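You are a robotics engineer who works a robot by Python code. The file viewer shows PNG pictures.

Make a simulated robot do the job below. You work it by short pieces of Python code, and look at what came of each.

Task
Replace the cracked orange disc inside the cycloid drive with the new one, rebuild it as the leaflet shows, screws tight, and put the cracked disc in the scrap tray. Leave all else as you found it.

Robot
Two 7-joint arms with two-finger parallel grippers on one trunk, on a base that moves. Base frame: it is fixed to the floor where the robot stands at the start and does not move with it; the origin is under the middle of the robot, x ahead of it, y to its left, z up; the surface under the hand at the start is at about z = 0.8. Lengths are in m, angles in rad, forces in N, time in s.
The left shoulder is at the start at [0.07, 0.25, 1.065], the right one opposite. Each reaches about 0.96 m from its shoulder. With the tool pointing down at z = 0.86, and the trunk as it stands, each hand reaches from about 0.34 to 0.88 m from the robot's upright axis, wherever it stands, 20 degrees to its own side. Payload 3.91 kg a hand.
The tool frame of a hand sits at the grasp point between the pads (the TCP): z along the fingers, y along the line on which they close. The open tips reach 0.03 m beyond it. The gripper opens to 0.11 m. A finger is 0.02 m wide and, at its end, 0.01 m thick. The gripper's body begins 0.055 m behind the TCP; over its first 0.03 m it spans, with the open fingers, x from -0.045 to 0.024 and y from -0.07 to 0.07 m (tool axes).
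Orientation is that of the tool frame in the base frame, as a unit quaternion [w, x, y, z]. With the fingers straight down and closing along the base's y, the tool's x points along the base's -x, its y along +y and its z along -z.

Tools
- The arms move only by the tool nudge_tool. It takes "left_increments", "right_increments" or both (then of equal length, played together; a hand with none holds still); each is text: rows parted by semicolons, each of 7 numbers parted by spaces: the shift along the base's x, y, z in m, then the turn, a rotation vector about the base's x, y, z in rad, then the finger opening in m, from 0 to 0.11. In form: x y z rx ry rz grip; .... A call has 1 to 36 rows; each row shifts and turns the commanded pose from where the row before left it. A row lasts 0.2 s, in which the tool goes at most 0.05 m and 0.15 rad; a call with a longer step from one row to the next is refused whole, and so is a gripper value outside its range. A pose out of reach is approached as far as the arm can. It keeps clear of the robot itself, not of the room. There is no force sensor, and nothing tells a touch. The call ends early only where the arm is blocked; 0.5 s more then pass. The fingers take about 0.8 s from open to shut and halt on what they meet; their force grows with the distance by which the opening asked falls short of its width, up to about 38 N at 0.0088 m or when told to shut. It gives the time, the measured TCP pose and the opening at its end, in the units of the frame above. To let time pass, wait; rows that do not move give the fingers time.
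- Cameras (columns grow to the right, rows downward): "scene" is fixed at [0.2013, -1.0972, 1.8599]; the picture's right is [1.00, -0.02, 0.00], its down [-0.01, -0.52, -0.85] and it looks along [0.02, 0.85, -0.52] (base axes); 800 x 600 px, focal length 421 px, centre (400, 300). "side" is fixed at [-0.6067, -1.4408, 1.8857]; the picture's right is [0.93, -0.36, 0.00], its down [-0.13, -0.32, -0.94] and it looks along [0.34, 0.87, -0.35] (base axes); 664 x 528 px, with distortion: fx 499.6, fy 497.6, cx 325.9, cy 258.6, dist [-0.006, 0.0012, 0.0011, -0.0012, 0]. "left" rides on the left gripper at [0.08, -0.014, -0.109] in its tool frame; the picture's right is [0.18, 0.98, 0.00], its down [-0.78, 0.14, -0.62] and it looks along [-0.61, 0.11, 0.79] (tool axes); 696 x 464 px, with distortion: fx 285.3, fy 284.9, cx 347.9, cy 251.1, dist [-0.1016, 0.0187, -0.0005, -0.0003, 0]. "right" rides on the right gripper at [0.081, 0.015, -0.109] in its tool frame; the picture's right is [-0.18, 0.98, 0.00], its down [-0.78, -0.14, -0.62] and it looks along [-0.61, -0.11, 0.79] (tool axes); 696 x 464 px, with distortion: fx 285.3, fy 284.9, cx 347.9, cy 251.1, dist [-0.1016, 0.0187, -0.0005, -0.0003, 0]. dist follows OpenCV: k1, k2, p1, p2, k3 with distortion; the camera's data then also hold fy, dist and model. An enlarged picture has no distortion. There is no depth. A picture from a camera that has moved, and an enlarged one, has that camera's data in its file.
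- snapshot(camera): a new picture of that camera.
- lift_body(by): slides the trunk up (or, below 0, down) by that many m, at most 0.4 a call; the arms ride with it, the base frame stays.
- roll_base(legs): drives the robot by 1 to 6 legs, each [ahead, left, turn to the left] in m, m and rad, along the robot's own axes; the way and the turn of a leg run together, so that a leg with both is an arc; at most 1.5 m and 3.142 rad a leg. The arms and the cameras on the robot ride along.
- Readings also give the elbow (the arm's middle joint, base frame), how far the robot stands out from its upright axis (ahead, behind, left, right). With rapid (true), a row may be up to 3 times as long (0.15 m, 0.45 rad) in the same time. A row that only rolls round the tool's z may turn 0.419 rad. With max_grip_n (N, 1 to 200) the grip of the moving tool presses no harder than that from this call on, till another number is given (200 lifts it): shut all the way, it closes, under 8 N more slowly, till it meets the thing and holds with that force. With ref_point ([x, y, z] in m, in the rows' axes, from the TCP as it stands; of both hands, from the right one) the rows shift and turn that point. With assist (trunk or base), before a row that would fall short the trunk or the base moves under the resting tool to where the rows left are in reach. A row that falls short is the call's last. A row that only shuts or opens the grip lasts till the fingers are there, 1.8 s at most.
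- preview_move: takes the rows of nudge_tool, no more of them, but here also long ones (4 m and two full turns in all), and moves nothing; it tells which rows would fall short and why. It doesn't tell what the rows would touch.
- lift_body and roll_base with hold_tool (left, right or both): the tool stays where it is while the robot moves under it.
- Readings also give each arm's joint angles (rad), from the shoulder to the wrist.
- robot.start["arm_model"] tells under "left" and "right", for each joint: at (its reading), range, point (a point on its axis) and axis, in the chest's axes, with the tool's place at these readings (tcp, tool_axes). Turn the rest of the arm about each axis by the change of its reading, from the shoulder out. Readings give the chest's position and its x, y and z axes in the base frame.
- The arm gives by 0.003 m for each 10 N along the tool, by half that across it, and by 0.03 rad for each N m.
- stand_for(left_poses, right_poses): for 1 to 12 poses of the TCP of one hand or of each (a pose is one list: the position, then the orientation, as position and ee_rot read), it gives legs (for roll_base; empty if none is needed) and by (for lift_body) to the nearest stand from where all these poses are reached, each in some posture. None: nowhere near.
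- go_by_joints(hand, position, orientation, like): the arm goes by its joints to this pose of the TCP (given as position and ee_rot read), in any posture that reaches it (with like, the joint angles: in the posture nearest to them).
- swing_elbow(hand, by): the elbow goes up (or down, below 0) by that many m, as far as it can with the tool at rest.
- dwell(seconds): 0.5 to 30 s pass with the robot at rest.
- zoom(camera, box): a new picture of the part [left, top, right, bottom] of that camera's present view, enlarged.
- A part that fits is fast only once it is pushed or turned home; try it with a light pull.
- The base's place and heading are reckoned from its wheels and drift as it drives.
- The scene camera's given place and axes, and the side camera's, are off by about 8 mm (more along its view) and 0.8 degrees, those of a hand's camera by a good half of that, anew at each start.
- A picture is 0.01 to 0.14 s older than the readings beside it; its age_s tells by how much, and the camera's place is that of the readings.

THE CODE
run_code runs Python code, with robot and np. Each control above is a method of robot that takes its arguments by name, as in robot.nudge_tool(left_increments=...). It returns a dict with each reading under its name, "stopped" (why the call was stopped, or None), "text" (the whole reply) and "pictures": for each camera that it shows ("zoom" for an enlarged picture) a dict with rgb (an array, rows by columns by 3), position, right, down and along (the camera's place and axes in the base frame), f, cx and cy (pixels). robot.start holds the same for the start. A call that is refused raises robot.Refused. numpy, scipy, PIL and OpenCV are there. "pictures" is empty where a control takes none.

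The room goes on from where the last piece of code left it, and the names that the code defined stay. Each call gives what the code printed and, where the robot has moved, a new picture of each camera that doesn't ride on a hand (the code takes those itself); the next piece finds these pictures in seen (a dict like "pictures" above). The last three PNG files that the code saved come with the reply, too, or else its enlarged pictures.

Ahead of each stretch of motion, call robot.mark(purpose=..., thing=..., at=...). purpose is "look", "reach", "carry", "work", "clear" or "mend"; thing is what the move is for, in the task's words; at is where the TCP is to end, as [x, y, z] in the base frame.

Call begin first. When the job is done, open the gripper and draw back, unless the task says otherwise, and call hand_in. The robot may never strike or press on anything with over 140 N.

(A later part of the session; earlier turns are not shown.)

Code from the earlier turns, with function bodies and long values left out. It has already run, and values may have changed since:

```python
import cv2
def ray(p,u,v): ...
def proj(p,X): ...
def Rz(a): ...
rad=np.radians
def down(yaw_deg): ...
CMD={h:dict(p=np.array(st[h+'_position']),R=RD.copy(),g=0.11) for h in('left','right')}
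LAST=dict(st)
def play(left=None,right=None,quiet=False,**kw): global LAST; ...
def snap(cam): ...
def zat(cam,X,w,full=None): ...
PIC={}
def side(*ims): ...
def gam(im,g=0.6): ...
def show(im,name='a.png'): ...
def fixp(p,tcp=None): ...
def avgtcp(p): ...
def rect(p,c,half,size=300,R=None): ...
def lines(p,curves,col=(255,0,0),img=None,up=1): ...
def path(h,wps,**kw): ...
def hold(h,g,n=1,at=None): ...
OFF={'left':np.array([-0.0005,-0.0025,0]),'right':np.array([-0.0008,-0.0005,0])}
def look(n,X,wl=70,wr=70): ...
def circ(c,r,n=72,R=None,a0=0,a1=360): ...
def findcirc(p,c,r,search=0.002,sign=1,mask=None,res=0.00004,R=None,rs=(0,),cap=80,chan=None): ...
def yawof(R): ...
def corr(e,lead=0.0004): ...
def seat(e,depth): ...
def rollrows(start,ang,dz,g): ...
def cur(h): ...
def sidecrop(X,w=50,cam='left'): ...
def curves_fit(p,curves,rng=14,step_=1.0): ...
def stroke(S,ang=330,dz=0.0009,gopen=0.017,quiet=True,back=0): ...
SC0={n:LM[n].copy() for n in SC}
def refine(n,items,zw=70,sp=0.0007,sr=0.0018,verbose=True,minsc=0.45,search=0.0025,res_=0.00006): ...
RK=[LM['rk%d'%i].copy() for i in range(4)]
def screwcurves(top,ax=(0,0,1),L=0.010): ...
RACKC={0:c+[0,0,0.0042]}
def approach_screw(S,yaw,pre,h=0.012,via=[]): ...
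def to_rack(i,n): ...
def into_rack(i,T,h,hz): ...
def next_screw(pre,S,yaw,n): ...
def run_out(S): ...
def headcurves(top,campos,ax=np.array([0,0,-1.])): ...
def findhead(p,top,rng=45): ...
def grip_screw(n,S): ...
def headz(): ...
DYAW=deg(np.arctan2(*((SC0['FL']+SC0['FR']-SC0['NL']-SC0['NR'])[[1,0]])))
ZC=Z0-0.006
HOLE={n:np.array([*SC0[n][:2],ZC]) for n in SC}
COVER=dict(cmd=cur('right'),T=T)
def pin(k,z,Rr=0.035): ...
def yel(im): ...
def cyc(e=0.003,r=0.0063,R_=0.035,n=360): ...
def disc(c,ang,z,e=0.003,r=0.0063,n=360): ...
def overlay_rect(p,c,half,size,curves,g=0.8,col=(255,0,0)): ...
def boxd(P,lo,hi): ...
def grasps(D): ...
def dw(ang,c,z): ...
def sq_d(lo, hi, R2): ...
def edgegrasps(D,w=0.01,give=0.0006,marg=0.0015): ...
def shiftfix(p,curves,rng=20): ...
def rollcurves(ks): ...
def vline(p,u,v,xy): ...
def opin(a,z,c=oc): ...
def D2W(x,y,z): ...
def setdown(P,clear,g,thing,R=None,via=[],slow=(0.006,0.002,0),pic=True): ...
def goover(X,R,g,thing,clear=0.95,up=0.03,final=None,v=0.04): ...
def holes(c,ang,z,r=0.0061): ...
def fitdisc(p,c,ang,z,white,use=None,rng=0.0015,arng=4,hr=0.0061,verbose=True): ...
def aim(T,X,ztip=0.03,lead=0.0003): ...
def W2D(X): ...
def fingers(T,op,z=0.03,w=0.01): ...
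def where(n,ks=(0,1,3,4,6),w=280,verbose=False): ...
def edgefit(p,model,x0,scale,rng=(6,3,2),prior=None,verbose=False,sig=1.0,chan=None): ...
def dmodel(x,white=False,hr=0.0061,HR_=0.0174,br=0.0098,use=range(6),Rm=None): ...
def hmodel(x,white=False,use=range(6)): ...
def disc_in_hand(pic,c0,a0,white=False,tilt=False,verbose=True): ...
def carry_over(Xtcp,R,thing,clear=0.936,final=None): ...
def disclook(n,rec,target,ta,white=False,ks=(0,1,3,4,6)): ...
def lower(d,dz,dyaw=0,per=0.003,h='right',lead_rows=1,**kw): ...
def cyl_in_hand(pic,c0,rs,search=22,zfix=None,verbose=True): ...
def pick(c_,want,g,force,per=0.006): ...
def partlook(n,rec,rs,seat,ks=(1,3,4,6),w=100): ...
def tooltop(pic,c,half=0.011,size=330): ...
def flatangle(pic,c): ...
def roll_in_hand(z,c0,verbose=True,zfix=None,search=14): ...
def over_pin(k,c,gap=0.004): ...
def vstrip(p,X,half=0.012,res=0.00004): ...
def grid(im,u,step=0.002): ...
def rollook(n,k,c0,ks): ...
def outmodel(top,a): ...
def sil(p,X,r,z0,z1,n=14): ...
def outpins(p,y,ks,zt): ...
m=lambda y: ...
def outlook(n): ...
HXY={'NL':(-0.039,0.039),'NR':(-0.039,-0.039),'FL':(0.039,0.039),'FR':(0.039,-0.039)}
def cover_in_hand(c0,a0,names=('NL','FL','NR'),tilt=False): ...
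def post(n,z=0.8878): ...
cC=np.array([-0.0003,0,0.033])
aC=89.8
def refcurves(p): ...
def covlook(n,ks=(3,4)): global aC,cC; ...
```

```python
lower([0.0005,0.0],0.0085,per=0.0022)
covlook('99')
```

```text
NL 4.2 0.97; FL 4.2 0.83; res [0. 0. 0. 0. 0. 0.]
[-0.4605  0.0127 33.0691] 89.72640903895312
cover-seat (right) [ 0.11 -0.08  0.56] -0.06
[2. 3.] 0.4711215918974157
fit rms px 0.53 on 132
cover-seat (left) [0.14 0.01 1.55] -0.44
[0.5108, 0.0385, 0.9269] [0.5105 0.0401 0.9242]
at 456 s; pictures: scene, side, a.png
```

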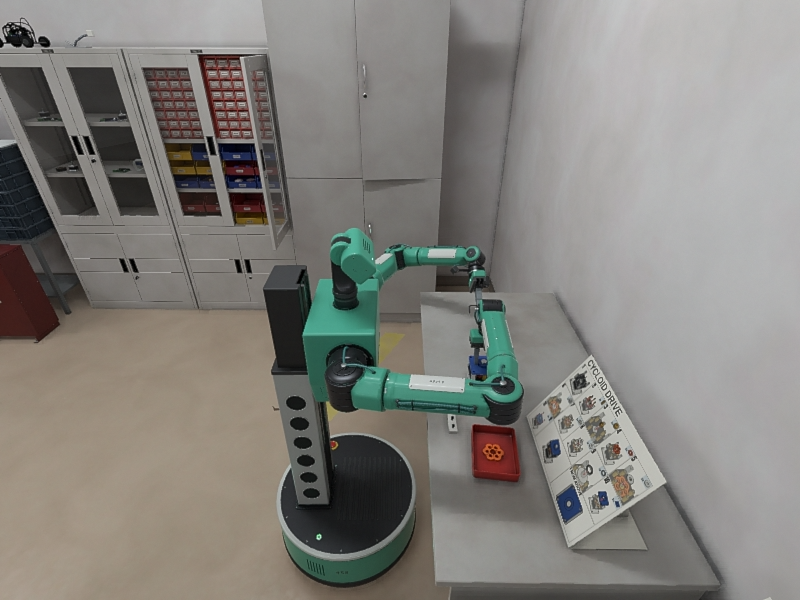

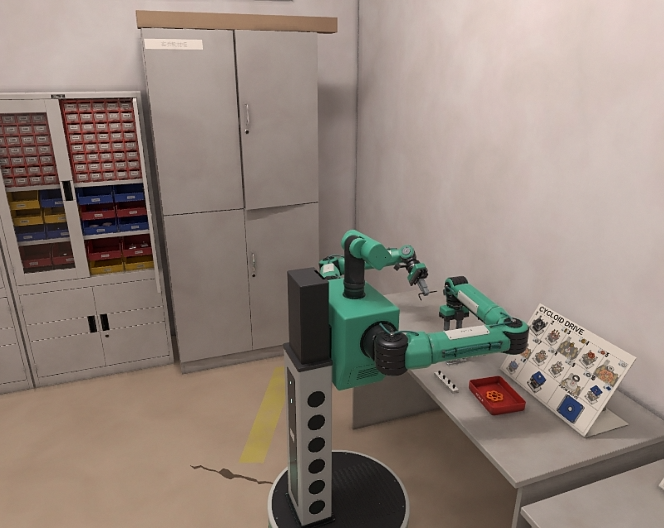

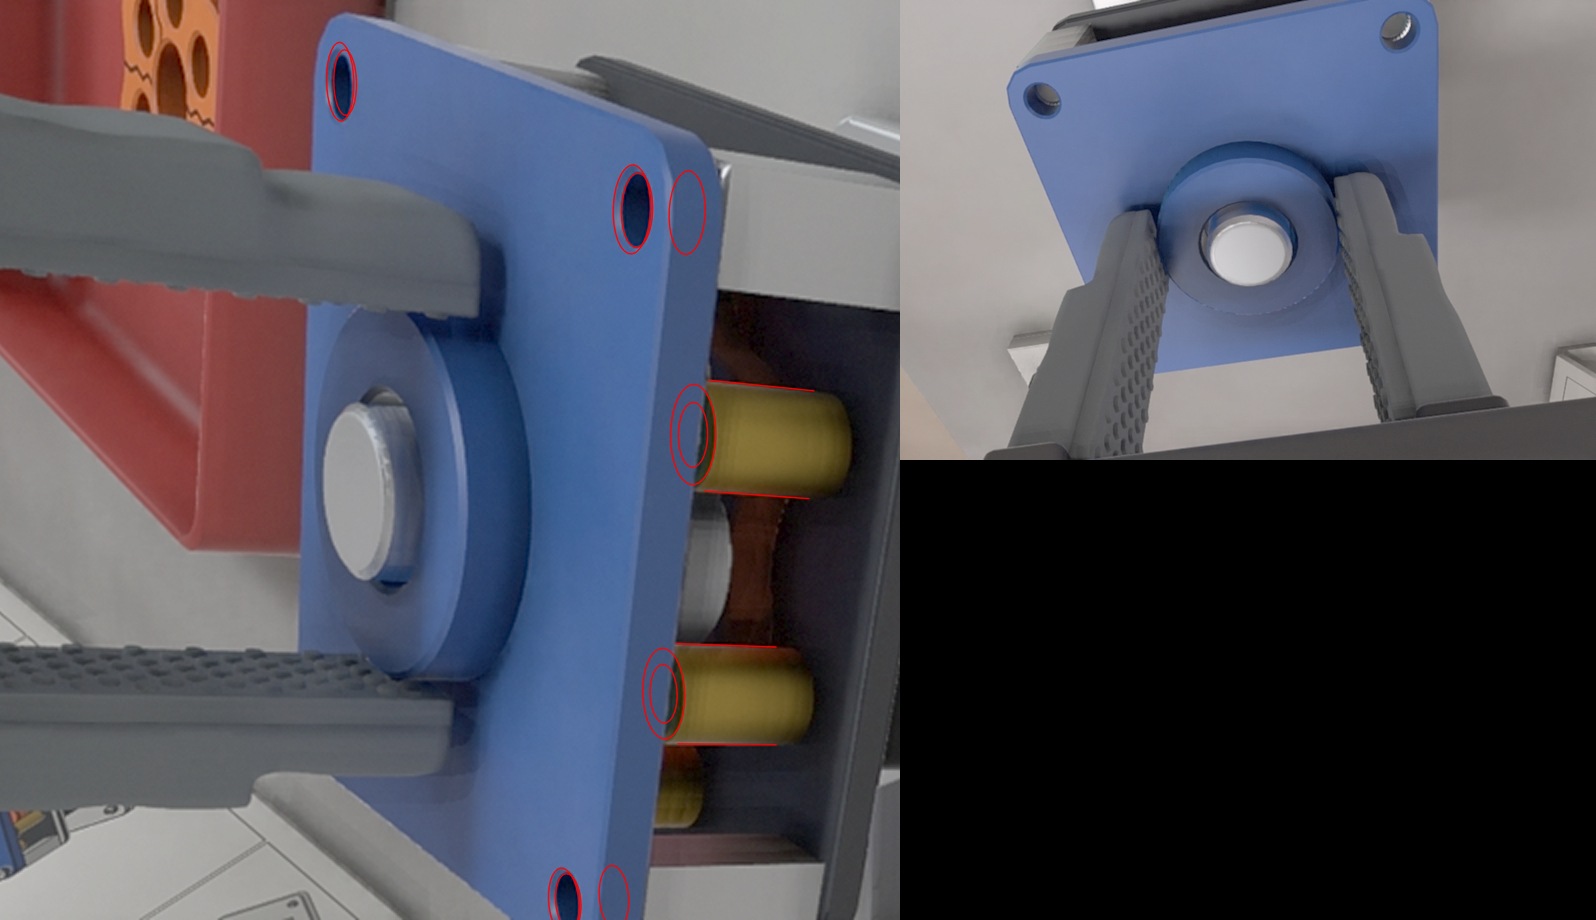

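```python
c=CMD['right'];robot.mark(purpose='clear',thing='blue cover',at=list(c['p']+[0,0,0.03]))
q=c['p']+[0,0,-0.0011]
play(right=[(q,c['R'],0),(q,c['R'],0),(q,c['R'],0.058)],quiet=True)
cC2,aC2,tl,im=cover_in_hand(cC,aC,names=('NL','FL'));look('100',D2W(0,0,0.89),170,300);T=avgtcp(PIC['R100']);print(cC2*1e3,aC2,(T[0]+T[1]@cC2-D2W(0,0,ZC))*1e3,yawof(T[1])+aC2-DYAW)
ims=[]
for k in ('L37z','L38z','L100z'):
    if k in PIC:
        a,s1,u=vstrip(fixp(PIC[k]),D2W(0,0.047,0.88),half=0.055,res=0.00018);ims.append(grid(gam(a),u,0.01))
show(np.vstack([side(ims[-2],ims[-1]),np.pad(im,((0,0),(0,2*ims[0].shape[1]-im.shape[1]),(0,0)))]))
print(RK,RACKC)
```

```text
NL 4.2 0.98; FL 4.2 0.75; res [-0. -0. -0. -0.  0. -0.]
[-0.4755 -0.0017 31.9785] 89.7213144261477 [0.38   0.3675 0.3642] -0.08674912522286582
[array([ 0.3842, -0.1665,  0.8111]), array([ 0.385 , -0.1346,  0.8111]), array([ 0.386 , -0.1026,  0.8111]), array([ 0.387 , -0.0708,  0.8108])] {0: array([ 0.3846, -0.1664,  0.8499]), 1: array([ 0.3857, -0.1332,  0.8494]), 2: array([ 0.386 , -0.1005,  0.8493]), 3: array([ 0.3863, -0.0694,  0.8504])}
at 457 s; pictures: scene, side, a.png
```

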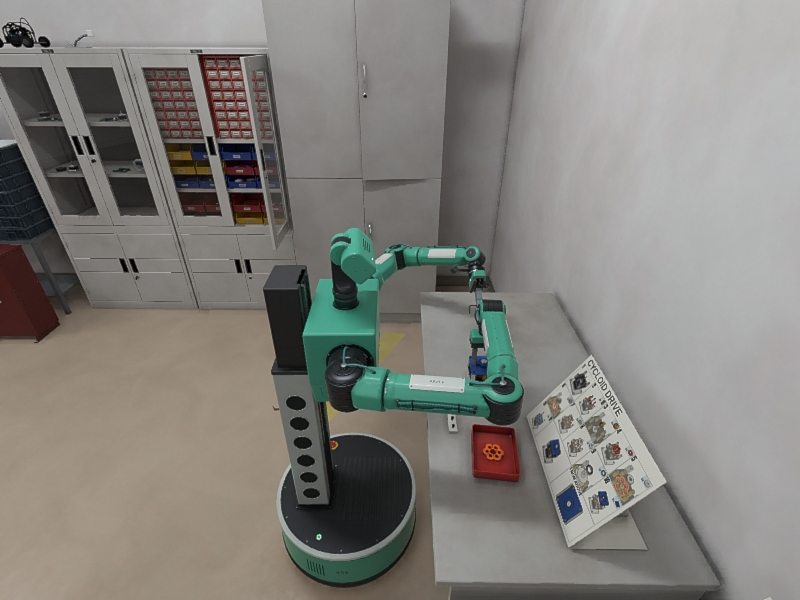

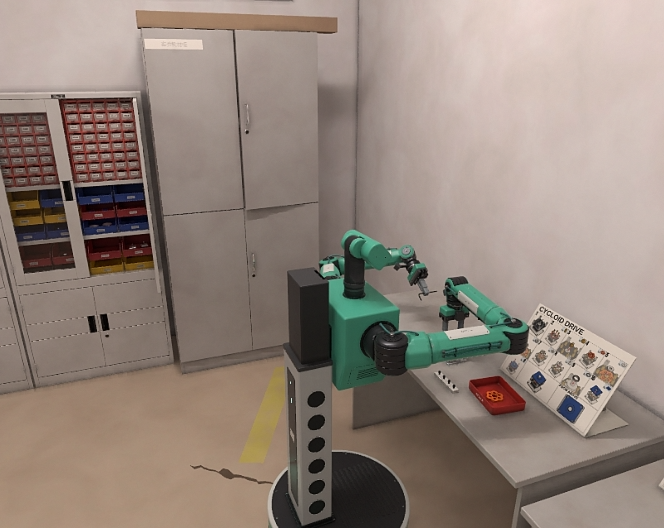

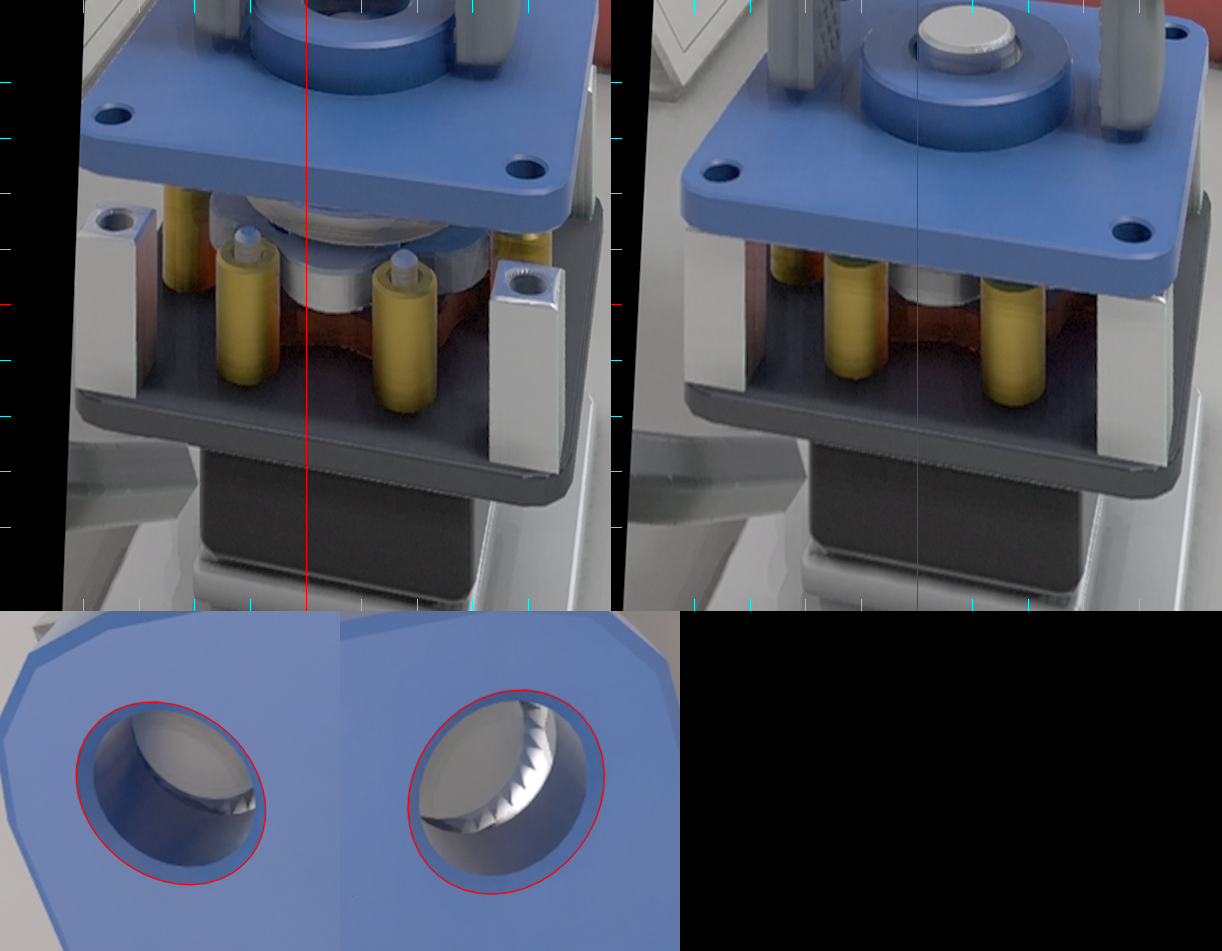

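```python
ims=[]
for src in ('now','orig'):
  for n in ('NL','FL'):
    if src=='now':
        f=fixp(PIC['R100'],T);H=T[0]+T[1]@cC2+Rz(rad(yawof(T[1])+aC2))@np.array([*HXY[n],0]);z=fixp(zat('right',H,60,f),T)
    else:
        z=fixp(COVER['pic'],COVER['T']);H,_,_=findcirc(z,HOLE[n],0.0042,0.002)
    im=rect(z,H-[0,0,0.0065],0.006,400);im=np.ascontiguousarray(gam(im))
    for r,col in ((3.5,(255,0,0)),(3.0,(0,255,0))): cv2.circle(im,(200,200),int(round(r/6*200)),col,1,cv2.LINE_AA)
    ims.append(im)
show(side(*ims))
```

```text
at 457 s; pictures: a.png
```

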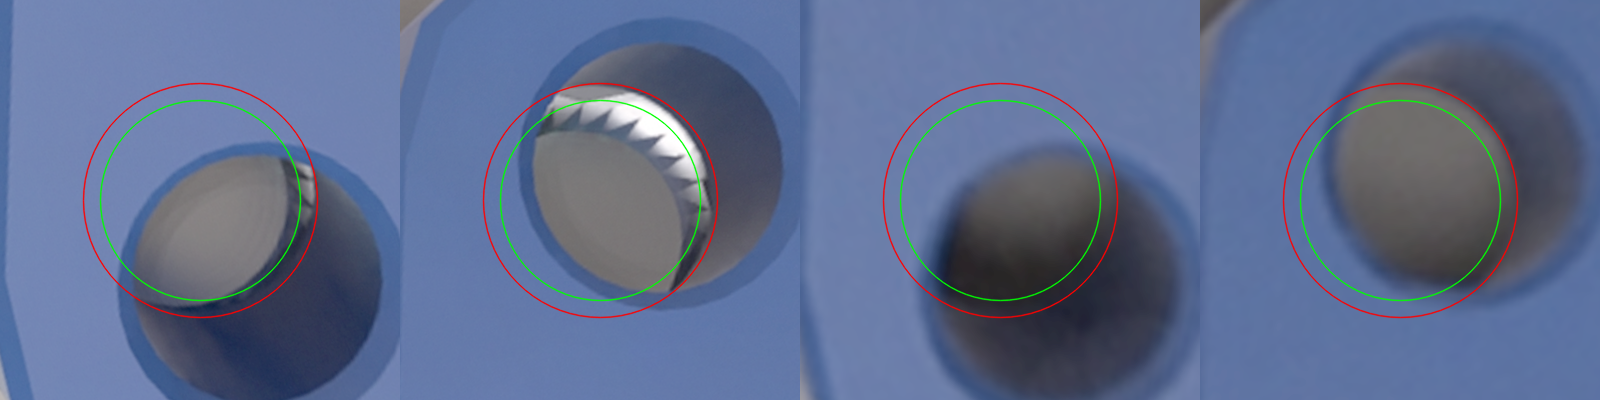

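```python
RS=down(-90)
def rack_hover(i): return np.array([RK[i][0],RK[i][1],0.825+0.026+0.008])-OFF['right']
goover(rack_hover(3),RS,0.02,'screw',clear=0.948,up=0.018,final=rack_hover(3)-[0,0,0.008])
def racklook(i,n):
    f=PIC['R'+n]=snap('right');T=avgtcp(f);top=np.array([RK[i][0],RK[i][1],0.825]);p=fixp(zat('right',top,60,fixp(f,T)),T);PIC['R'+n+'z']=p
    X,s_=findhead(p,top);print('head-rack hole',np.round((X-top)*1e3,2),round(s_,2),'in tool',np.round(T[1].T@(X-T[0])*1e3,2))
    fl=snap('left');L=fixp(zat('left',top,50,fixp(fl)))
    show(side(lines(p,headcurves(X,p['position'])),lines(L,screwcurves(X,(0,0,-1),0.0))));return T,X
T,X=racklook(3,'101')
```

```text
right t=459.7 pos [ 0.3883 -0.0711  0.8598] err mm [ 1.8 -2.4  3.3] rot mrad [-3. -3.  8.] open 0.02 q [1.538, 0.545, -1.567, 2.274, -1.606, 1.58, 0.148]
head-rack hole [-0.11  1.04  0.  ] 0.9 in tool [ 1.46 -0.98 34.93]
at 460 s; pictures: scene, side, a.png
```

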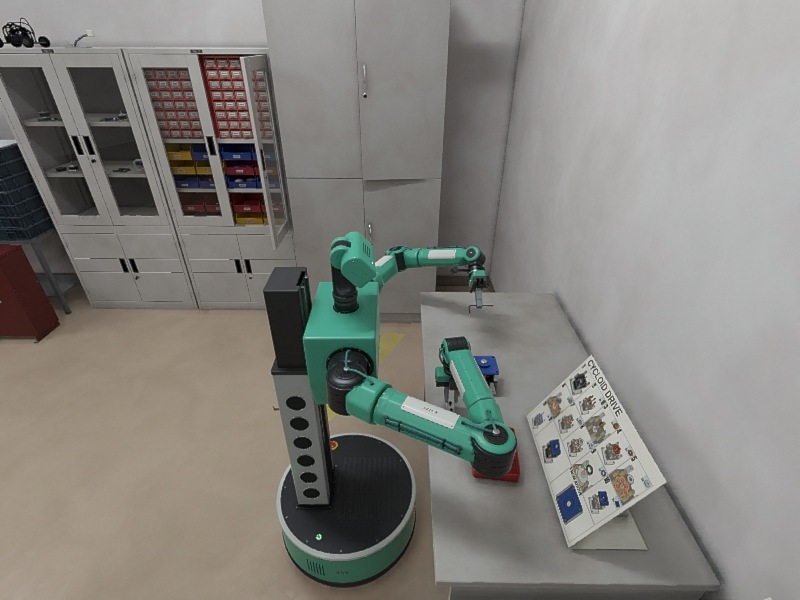

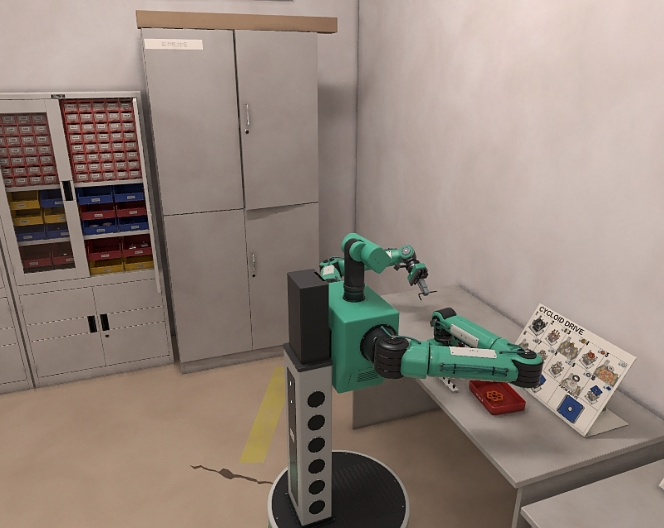

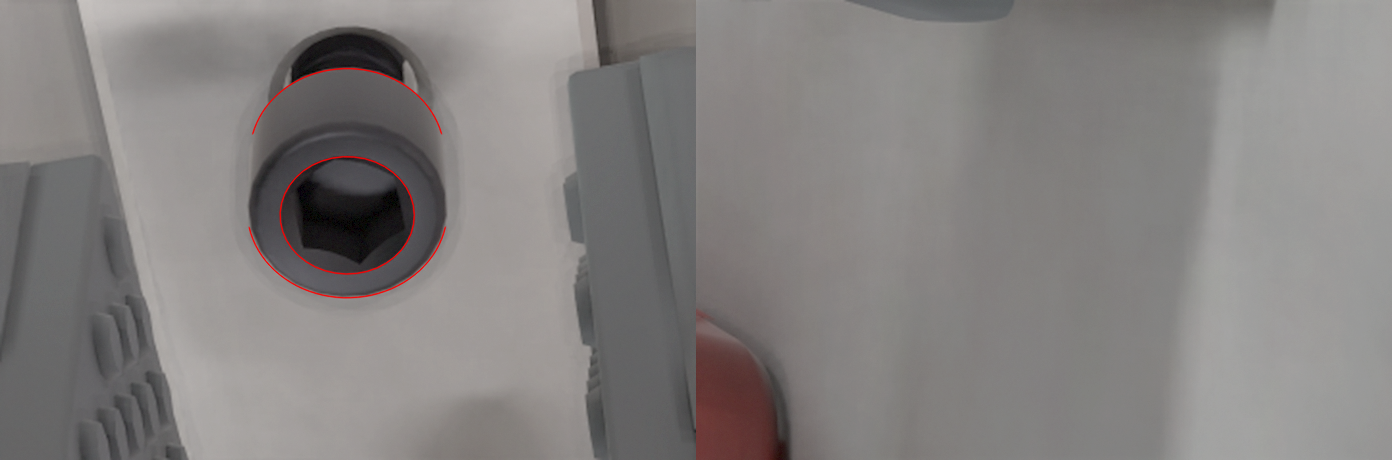

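```python
def grip_rack(T,X):
    d=X-(T[0]+T[1]@[0,0,0.0256]);d[:2]=corr(-d[:2],0.0003);tgt=CMD['right']['p']+d
    robot.mark(purpose='reach',thing='screw',at=list(tgt))
    s=path('right',[(tgt,None,0.02)],v=0.005,nmin=2)
    play(right=s+hold('right',0.02,1,s[-1])+hold('right',0,1,s[-1]),max_grip_n=18)
    T2=avgtcp(snap('right'));zt=T2[0][2]-0.825
    Xz,s_,p,_=headz();print('head on x=0 plane',np.round(Xz*1e3,2),round(s_,2),'z by table',round(zt*1e3,2),'open',LAST['right_opening']);return Xz,p,zt
Xz,p,zt=grip_rack(T,X)
assert 0.007<LAST['right_opening']<0.0098
def screw_over(S,yaw,zt=0.0256,gap=0.004):
    c=CMD['right']['p'];tgt=np.array([HOLE[S][0],HOLE[S][1],ZC+gap+0.018+zt])-OFF['right'];top=0.962
    s=path('right',[(c+[0,0,0.008],None,0)],v=0.004,ease=False);y0=-90
    f=lambda t:down(y0+(yaw-y0)*t)
    mid=c+(tgt-c)*0.25
    s+=path('right',[([c[0],c[1],0.90],f(0.15),0),([mid[0],mid[1],top],f(0.45),0),([tgt[0],tgt[1],top],f(0.9),0),(tgt+[0,0,0.003],f(1),0)],v=0.035,w=0.14,blend=0.015,start=s[-1])+[(tgt,down(yaw),0)]
    return s,tgt
s,tgt=screw_over('NL',70); print(len(s))
show(gam(p['rgb']))
```

```text
right t=461.7 pos [ 0.387  -0.0713  0.8511] err mm [ 1.2 -3.7  3.9] rot mrad [-4.  1.  8.] open 0.0076 q [1.524, 0.539, -1.58, 2.271, -1.625, 1.574, 0.154]
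head on x=0 plane [ 0.    0.17 25.97] 0.77 z by table 25.78 open 0.0076
26
at 462 s; pictures: scene, side, a.png
```

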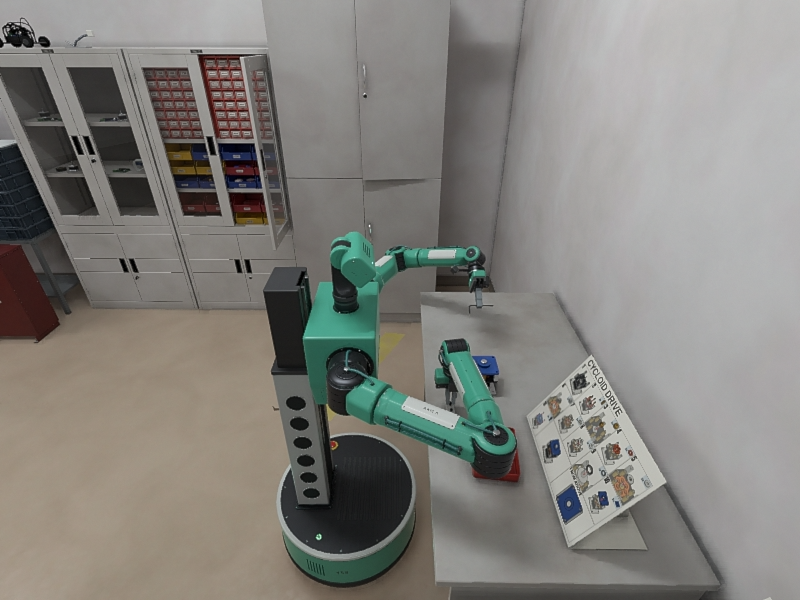

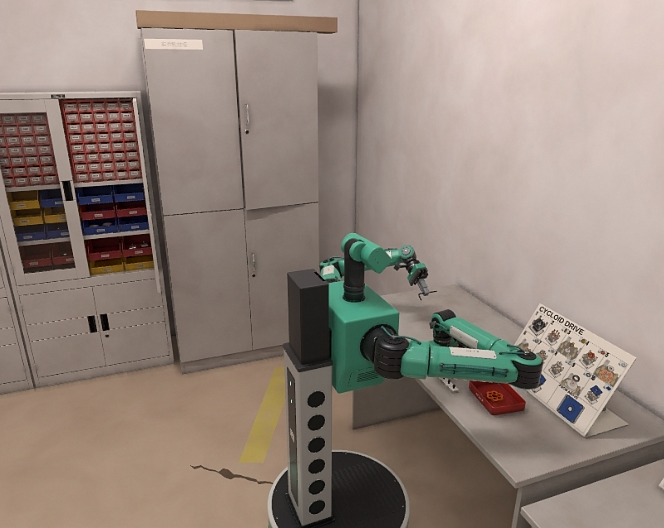

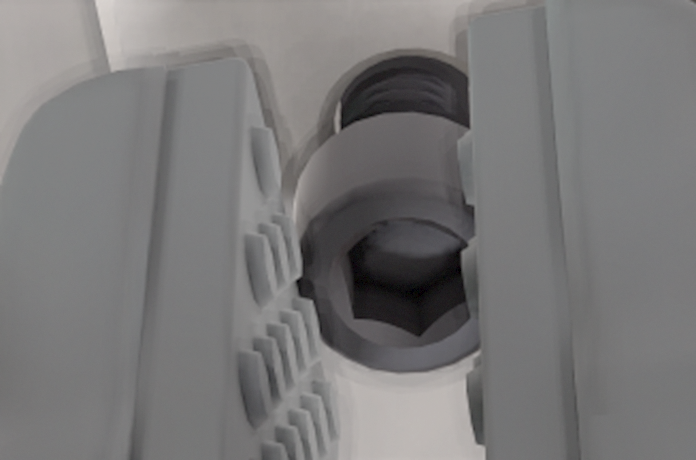

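```python
s,tgt=screw_over('NL',70,zt=0.0259)
robot.mark(purpose='carry',thing='screw',at=list(tgt-[0,0,0.012]));play(right=s)
def screwlook(n,S):
    PIC['R'+n]=f=snap('right');PIC['L'+n]=fl=snap('left');T=avgtcp(f)
    H=HOLE[S];R_=fixp(zat('right',H+[0,0,0.008],70,fixp(f,T)),T);L_=fixp(zat('left',H+[0,0,0.008],50,fixp(fl)))
    PIC['R'+n+'z']=R_;PIC['L'+n+'z']=L_
    return T,R_,L_
T,R_,L_=screwlook('102','NL')
top=T[0]+T[1]@[0,0,0.0259]
cs=screwcurves(top,T[1][:,2],0.012)+[circ(HOLE['NL'],0.0042)]
show(side(lines(L_,cs),lines(R_,cs)))
```

```text
right t=467.2 pos [0.4728 0.0775 0.9425] err mm [ 1.1 -2.3  3.3] rot mrad [-4. -1.  5.] open 0.0075 q [1.628, 0.15, -1.433, 1.765, -1.491, 1.705, -2.745]
at 467 s; pictures: scene, side, a.png
```

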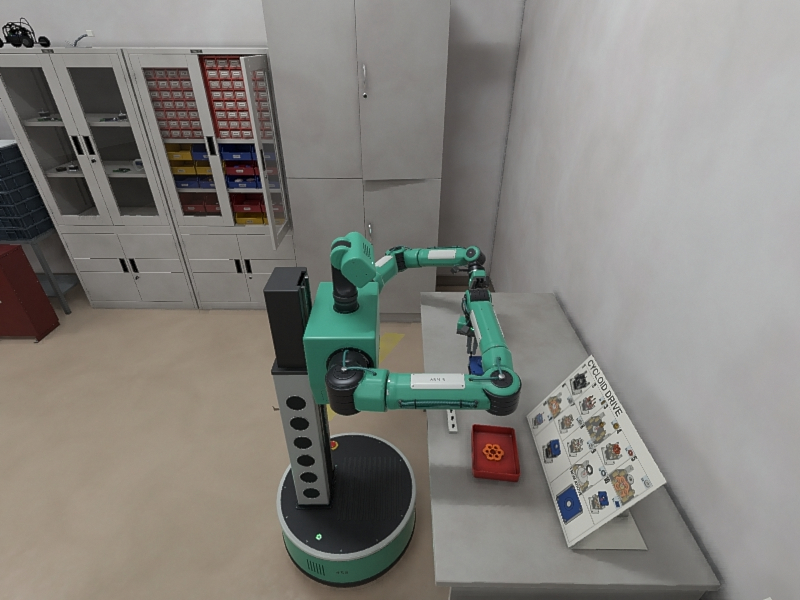

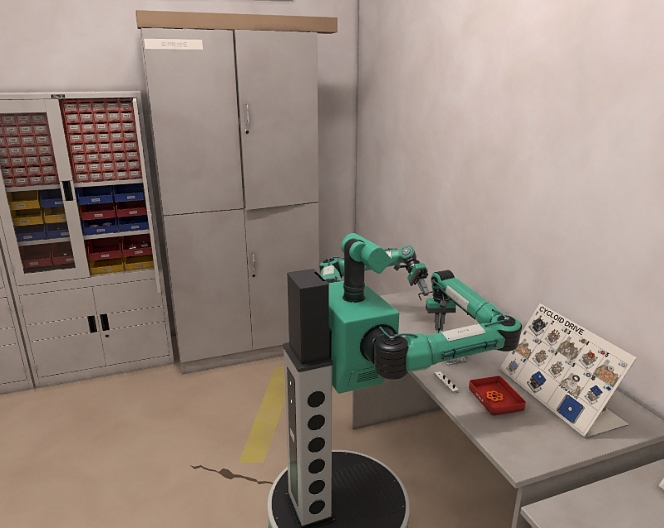

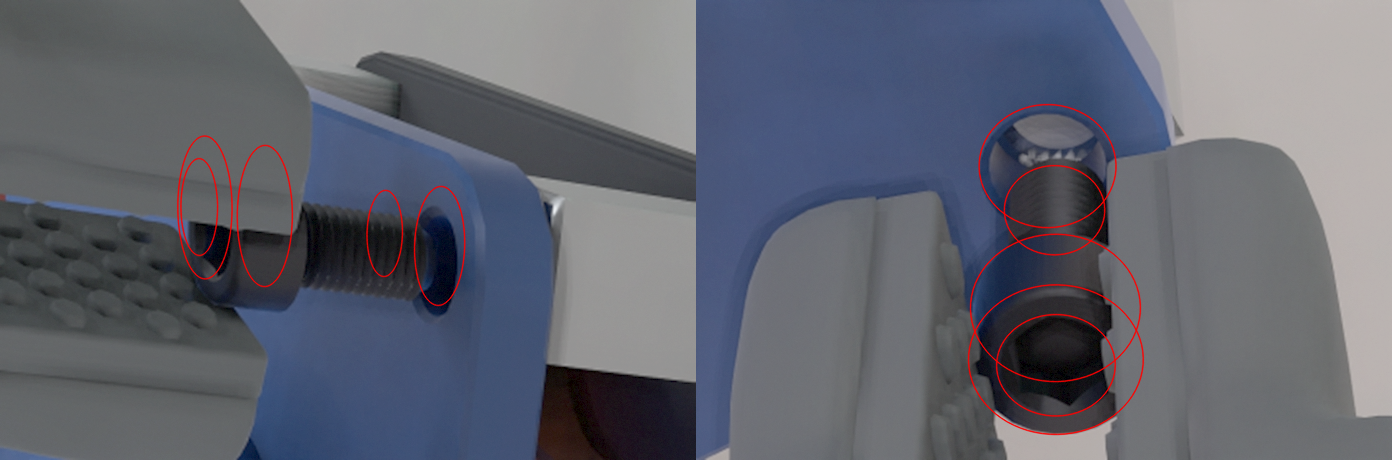

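```python
def screwfit(S,T,R_,L_,zt=0.0259,plot=True,holes=None):
    H=HOLE[S];out={}
    ps=[]
    for p in (L_,R_):
        c,r,s_=findcirc(p,H,0.0042,0.002,sign=1);sh=proj(p,c)[0]-proj(p,H)[0];q=dict(p);q['cx']+=sh[0];q['cy']+=sh[1];ps.append(q);print(np.round(sh,1),round(s_,2),end='; ')
    ims=[]
    for q in ps:
        a,s1,u=vstrip(q,H+[0,0,0.008],half=0.016,res=0.00005);print(np.round(s1,2),end=' ');ims.append(grid(gam(a),u))
    show(side(*ims));return ps
ps=screwfit('NL',T,R_,L_)
```

```text
[-7.9 18.6] 0.61; [0.4 4.8] 0.38; [-1.   -0.08  0.  ] [ 0.86 -0.51  0.  ]
at 467 s; pictures: a.png
```

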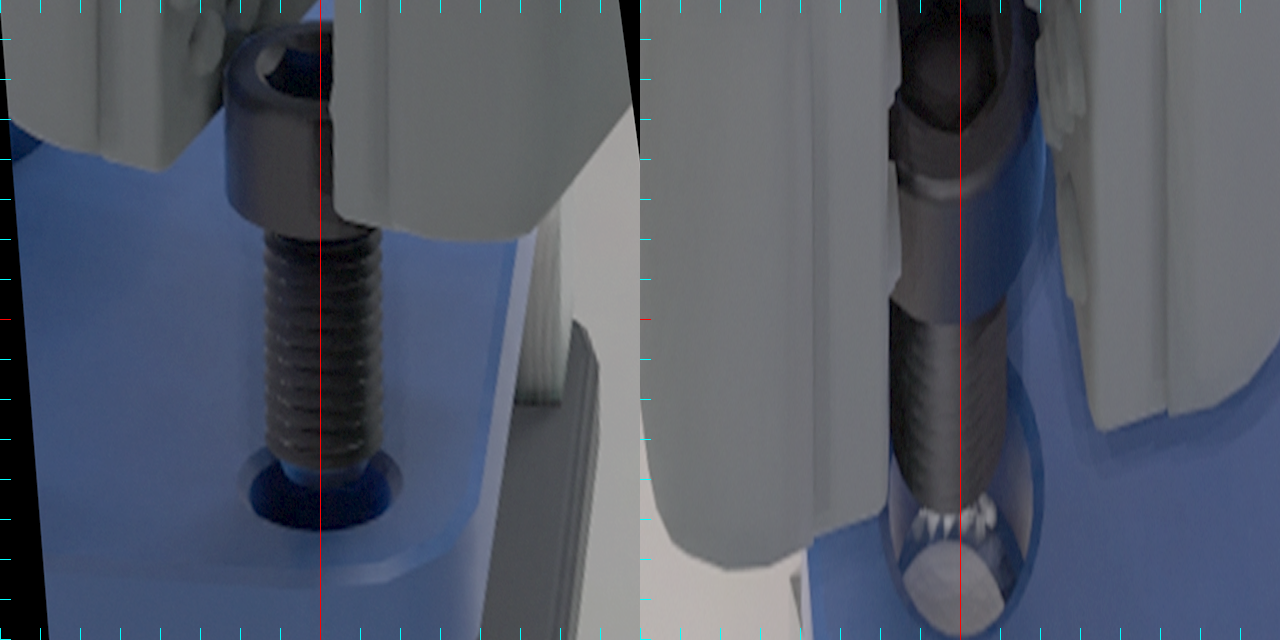

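```python
lower([-0.0002,-0.0007],0.0118,per=0.003)
T,R_,L_=screwlook('103','NL');print(T[0],CMD['right']['p'],LAST['right_opening'])
Xz,s_,p,_=headz();print(np.round(Xz*1e3,2),s_,'head top over seat',(T[0][2]-Xz[2]-0.8998)*1e3)
L0=fixp(PIC['L102z']);
def lfix(L_,S):
    q=dict(L_);q['cx']+=-7.9;q['cy']+=18.6;return q
a,s1,u=vstrip(lfix(L_,'NL'),HOLE['NL']+[0,0,0.006],half=0.016,res=0.00005)
show(side(grid(gam(a),u),gam(R_['rgb'])))
```

```text
[0.4721 0.0776 0.9312] [0.4715 0.0791 0.9274] 0.0075
[ 0.    0.26 26.18] 0.6387379729023345 head top over seat 5.209990018846589
at 469 s; pictures: scene, side, a.png
```

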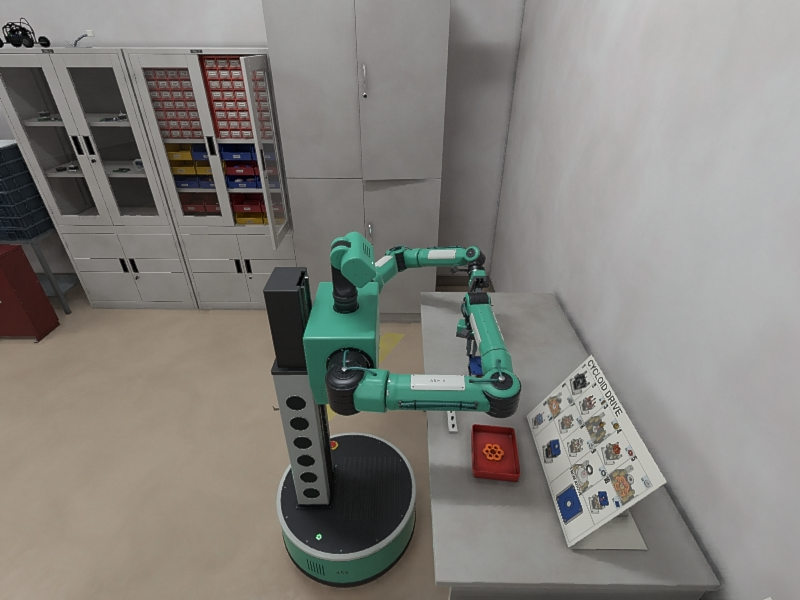

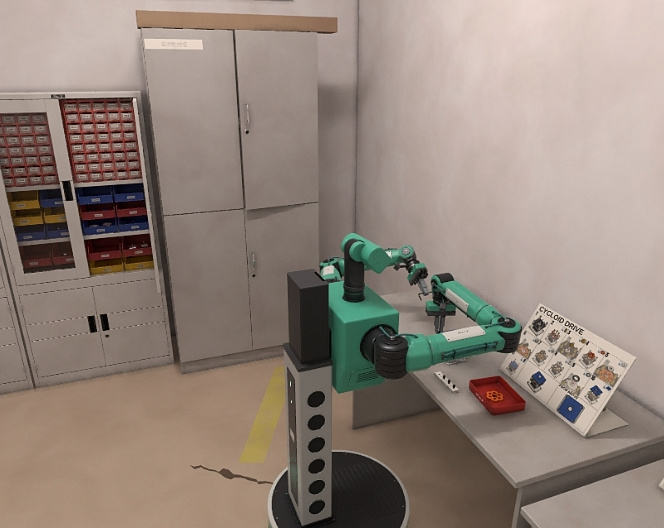

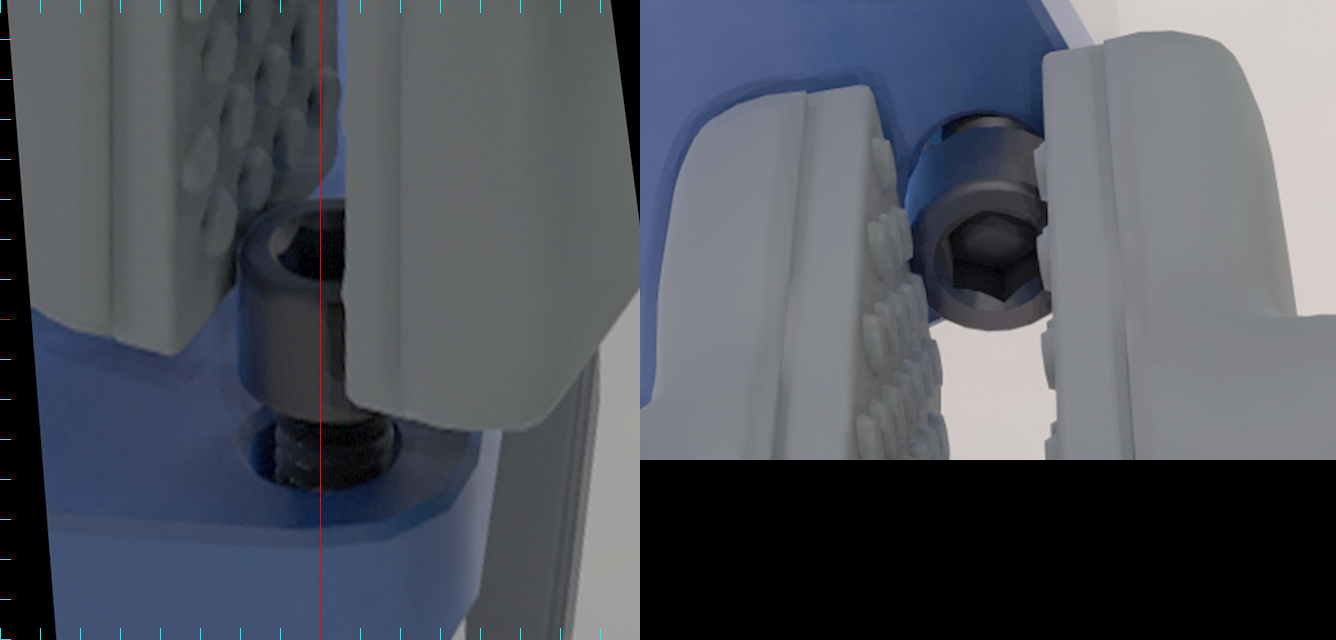

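```python
TIN={}
robot.mark(purpose='work',thing='screw',at=list(CMD['right']['p']-[0,0,0.0035]))
play(right=rollrows(cur('right'),-320,-0.0009,0));TIN['NL']=320
SHL={'NL':(-7.9,18.6)}
def lstrip(S,n=None,w=50):
    fl=snap('left');L_=fixp(zat('left',HOLE[S]+[0,0,0.008],w,fixp(fl)));q=dict(L_)
    if S in SHL: q['cx']+=SHL[S][0];q['cy']+=SHL[S][1]
    if n: PIC['L'+n+'z']=L_
    a,s1,u=vstrip(q,HOLE[S]+[0,0,0.006],half=0.014,res=0.00005);return grid(gam(a),u),q
a,q=lstrip('NL','104');Xz,s_,p,_=headz();print(np.round(Xz*1e3,2),s_)
show(side(a,gam(p['rgb'])))
```

```text
right t=471.9 pos [0.4732 0.0774 0.9311] err mm [ 1.7 -1.7  4.6] rot mrad [-2.  1.  2.] open 0.0075 q [1.798, 0.159, -1.648, 1.773, -1.361, 1.489, 2.815]
[ 0.    0.13 26.06] 0.6633200064614466
at 472 s; pictures: scene, side, a.png
```

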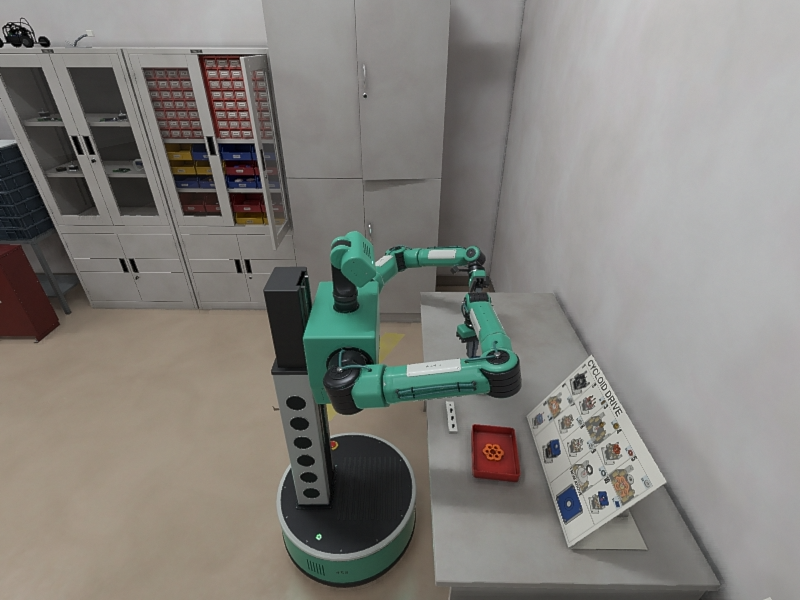

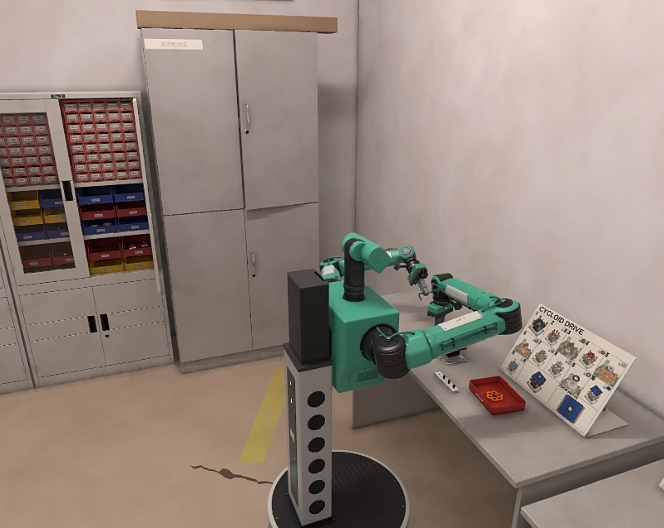

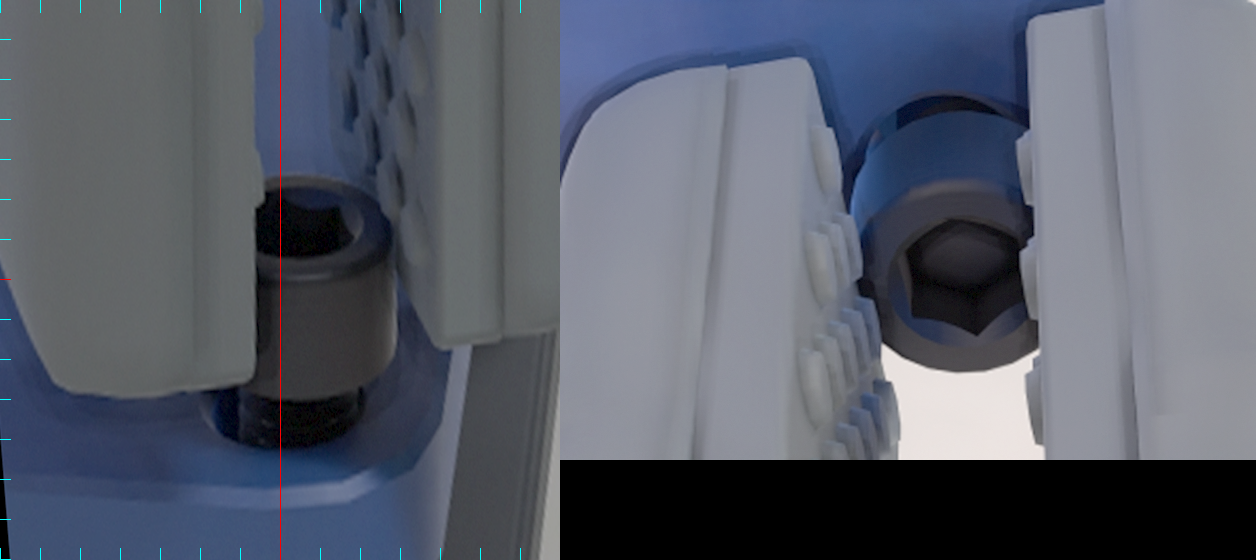

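```python
def windback(S,ang=320,d=(0,0,0),g=0.017):
    c=cur('right');s=[(c[0],c[1],g)];r=rollrows(s[-1],ang,0,g);d=np.array(d)
    r=[(p+d*(0.5 if i<len(r)-1 else 1),R,g_) for i,(p,R,g_) in enumerate(r)]
    play(right=s+r,quiet=True)
def headfit(p,X0,z=None):
    """head top centre from the left picture: socket rim, top edge and sides"""
    def m(y):
        y=np.array(y);return headcurves(y,p['position'])+sil(p,y,0.0048,y[2]-0.0052,y[2]-0.0008,10)
    sh,s_=curves_fit(p,m(X0),25);uv=proj(p,X0)[0]+sh
    a=X0-p['position'];a[2]=0;a/=np.linalg.norm(a);d=ray(p,*uv);X=p['position']+d*((X0-p['position'])@a)/(d@a)
    return X,s_,m(X)
def headstate(S,h):
    a,q=lstrip(S);XL,sl,cs=headfit(q,SC0[S]+[0,0,h])
    f=snap('right');T=avgtcp(f);top=SC0[S]+[0,0,h];p=fixp(zat('right',top,60,fixp(f,T)),T);X,s_=findhead(p,top)
    ct=T[1].T@(X-T[0])
    print('left: head-seat',np.round((XL-SC0[S])*1e3,2),round(sl,2),'| right: ',np.round((X-SC0[S])*1e3,2),round(s_,2),'in tool',np.round(ct*1e3,2),'| tcp-cmd',np.round((T[0]-CMD['right']['p'])*1e3,1))
    return T,X,ct,XL,side(lines(q,cs)[:,100:600],lines(p,headcurves(X,p['position'])))
windback('NL')
T,X,ct,XL,im=headstate('NL',0.0029);show(im)
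```

```text
left: head-seat [-0.63 -0.05  2.84] 0.79 | right:  [-0.39  1.18  2.9 ] 0.78 in tool [-0.61  0.51 26.64] | tcp-cmd [ 0.7 -0.9  2.8]
at 476 s; pictures: scene, side, a.png
```

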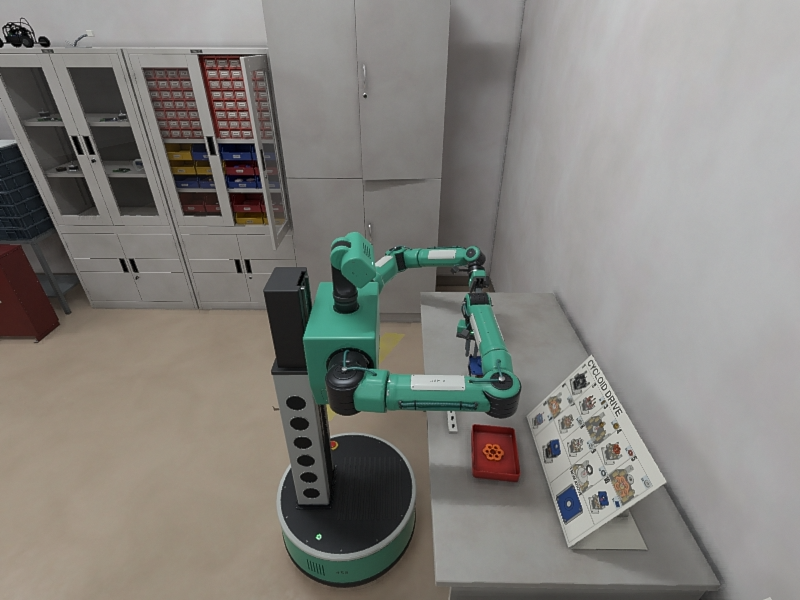

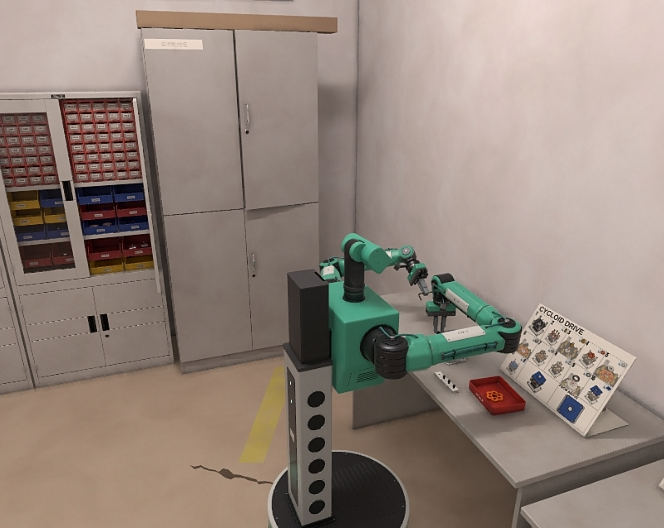

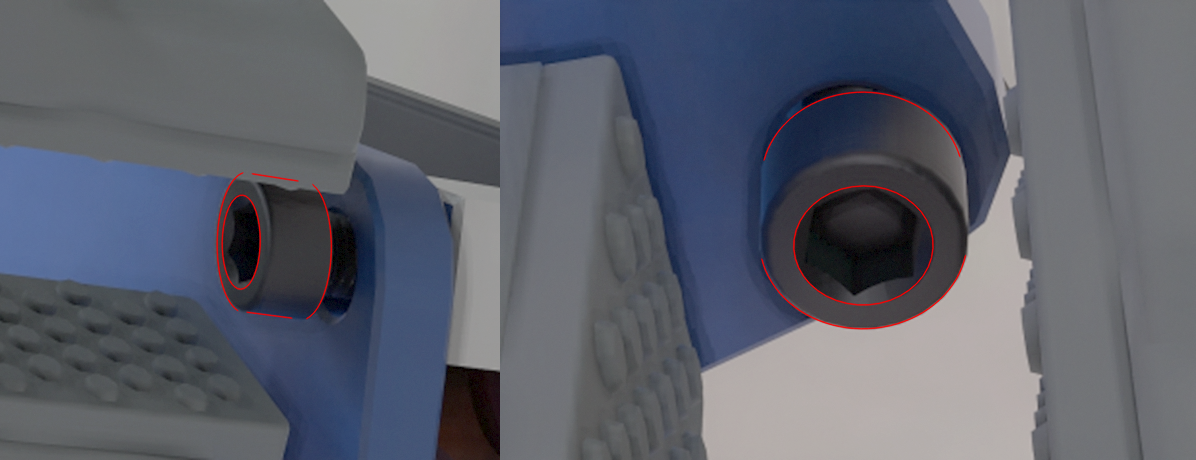

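```python
def instroke(S,ang=320,d=(0,0,0),g=0.017):
    c=cur('right');p=c[0]+np.array(d);pre=[(p,c[1],g)]*2 if np.linalg.norm(d)>0 else []
    play(right=pre+[(p,c[1],0)],quiet=True);g1=LAST['right_opening']
    play(right=rollrows(cur('right'),-ang,-ang/360*0.001,0),quiet=True);TIN[S]+=ang
    print('stroke',TIN[S],'open',g1,LAST['right_opening'],'q7 %.2f'%LAST['right_joint angles'][6],'err',np.round((np.array(LAST['right_position'])-CMD['right']['p'])*1e3,1))
d=T[1]@(ct-[0,0,0.0256]);d[:2]*=0.6;print(d)
instroke('NL',320,d);windback('NL')
T,X,ct,XL,im1=headstate('NL',0.002)
instroke('NL',320);windback('NL')
T,X,ct,XL,im=headstate('NL',0.0011);show(np.vstack([im1,im]))
```

```text
[-0.0002  0.0004 -0.001 ]
stroke 640 open 0.0089 0.009 q7 2.81 err [ 1.2 -2.6  2.7]
left: head-seat [-0.71 -0.06  1.85] 0.83 | right:  [-0.43  0.19  2.  ] 0.66 in tool [-0.22 -0.2  25.32] | tcp-cmd [ 0.2 -1.7  2.5]
stroke 960 open 0.009 0.0089 q7 2.82 err [ 0.9 -2.   3.1]
left: head-seat [-0.63 -0.05  1.04] 0.71 | right:  [-0.56  0.14  1.1 ] 0.63 in tool [-0.01  0.7  26.26] | tcp-cmd [ 1.  -1.9  3.5]
at 492 s; pictures: scene, side, a.png
```

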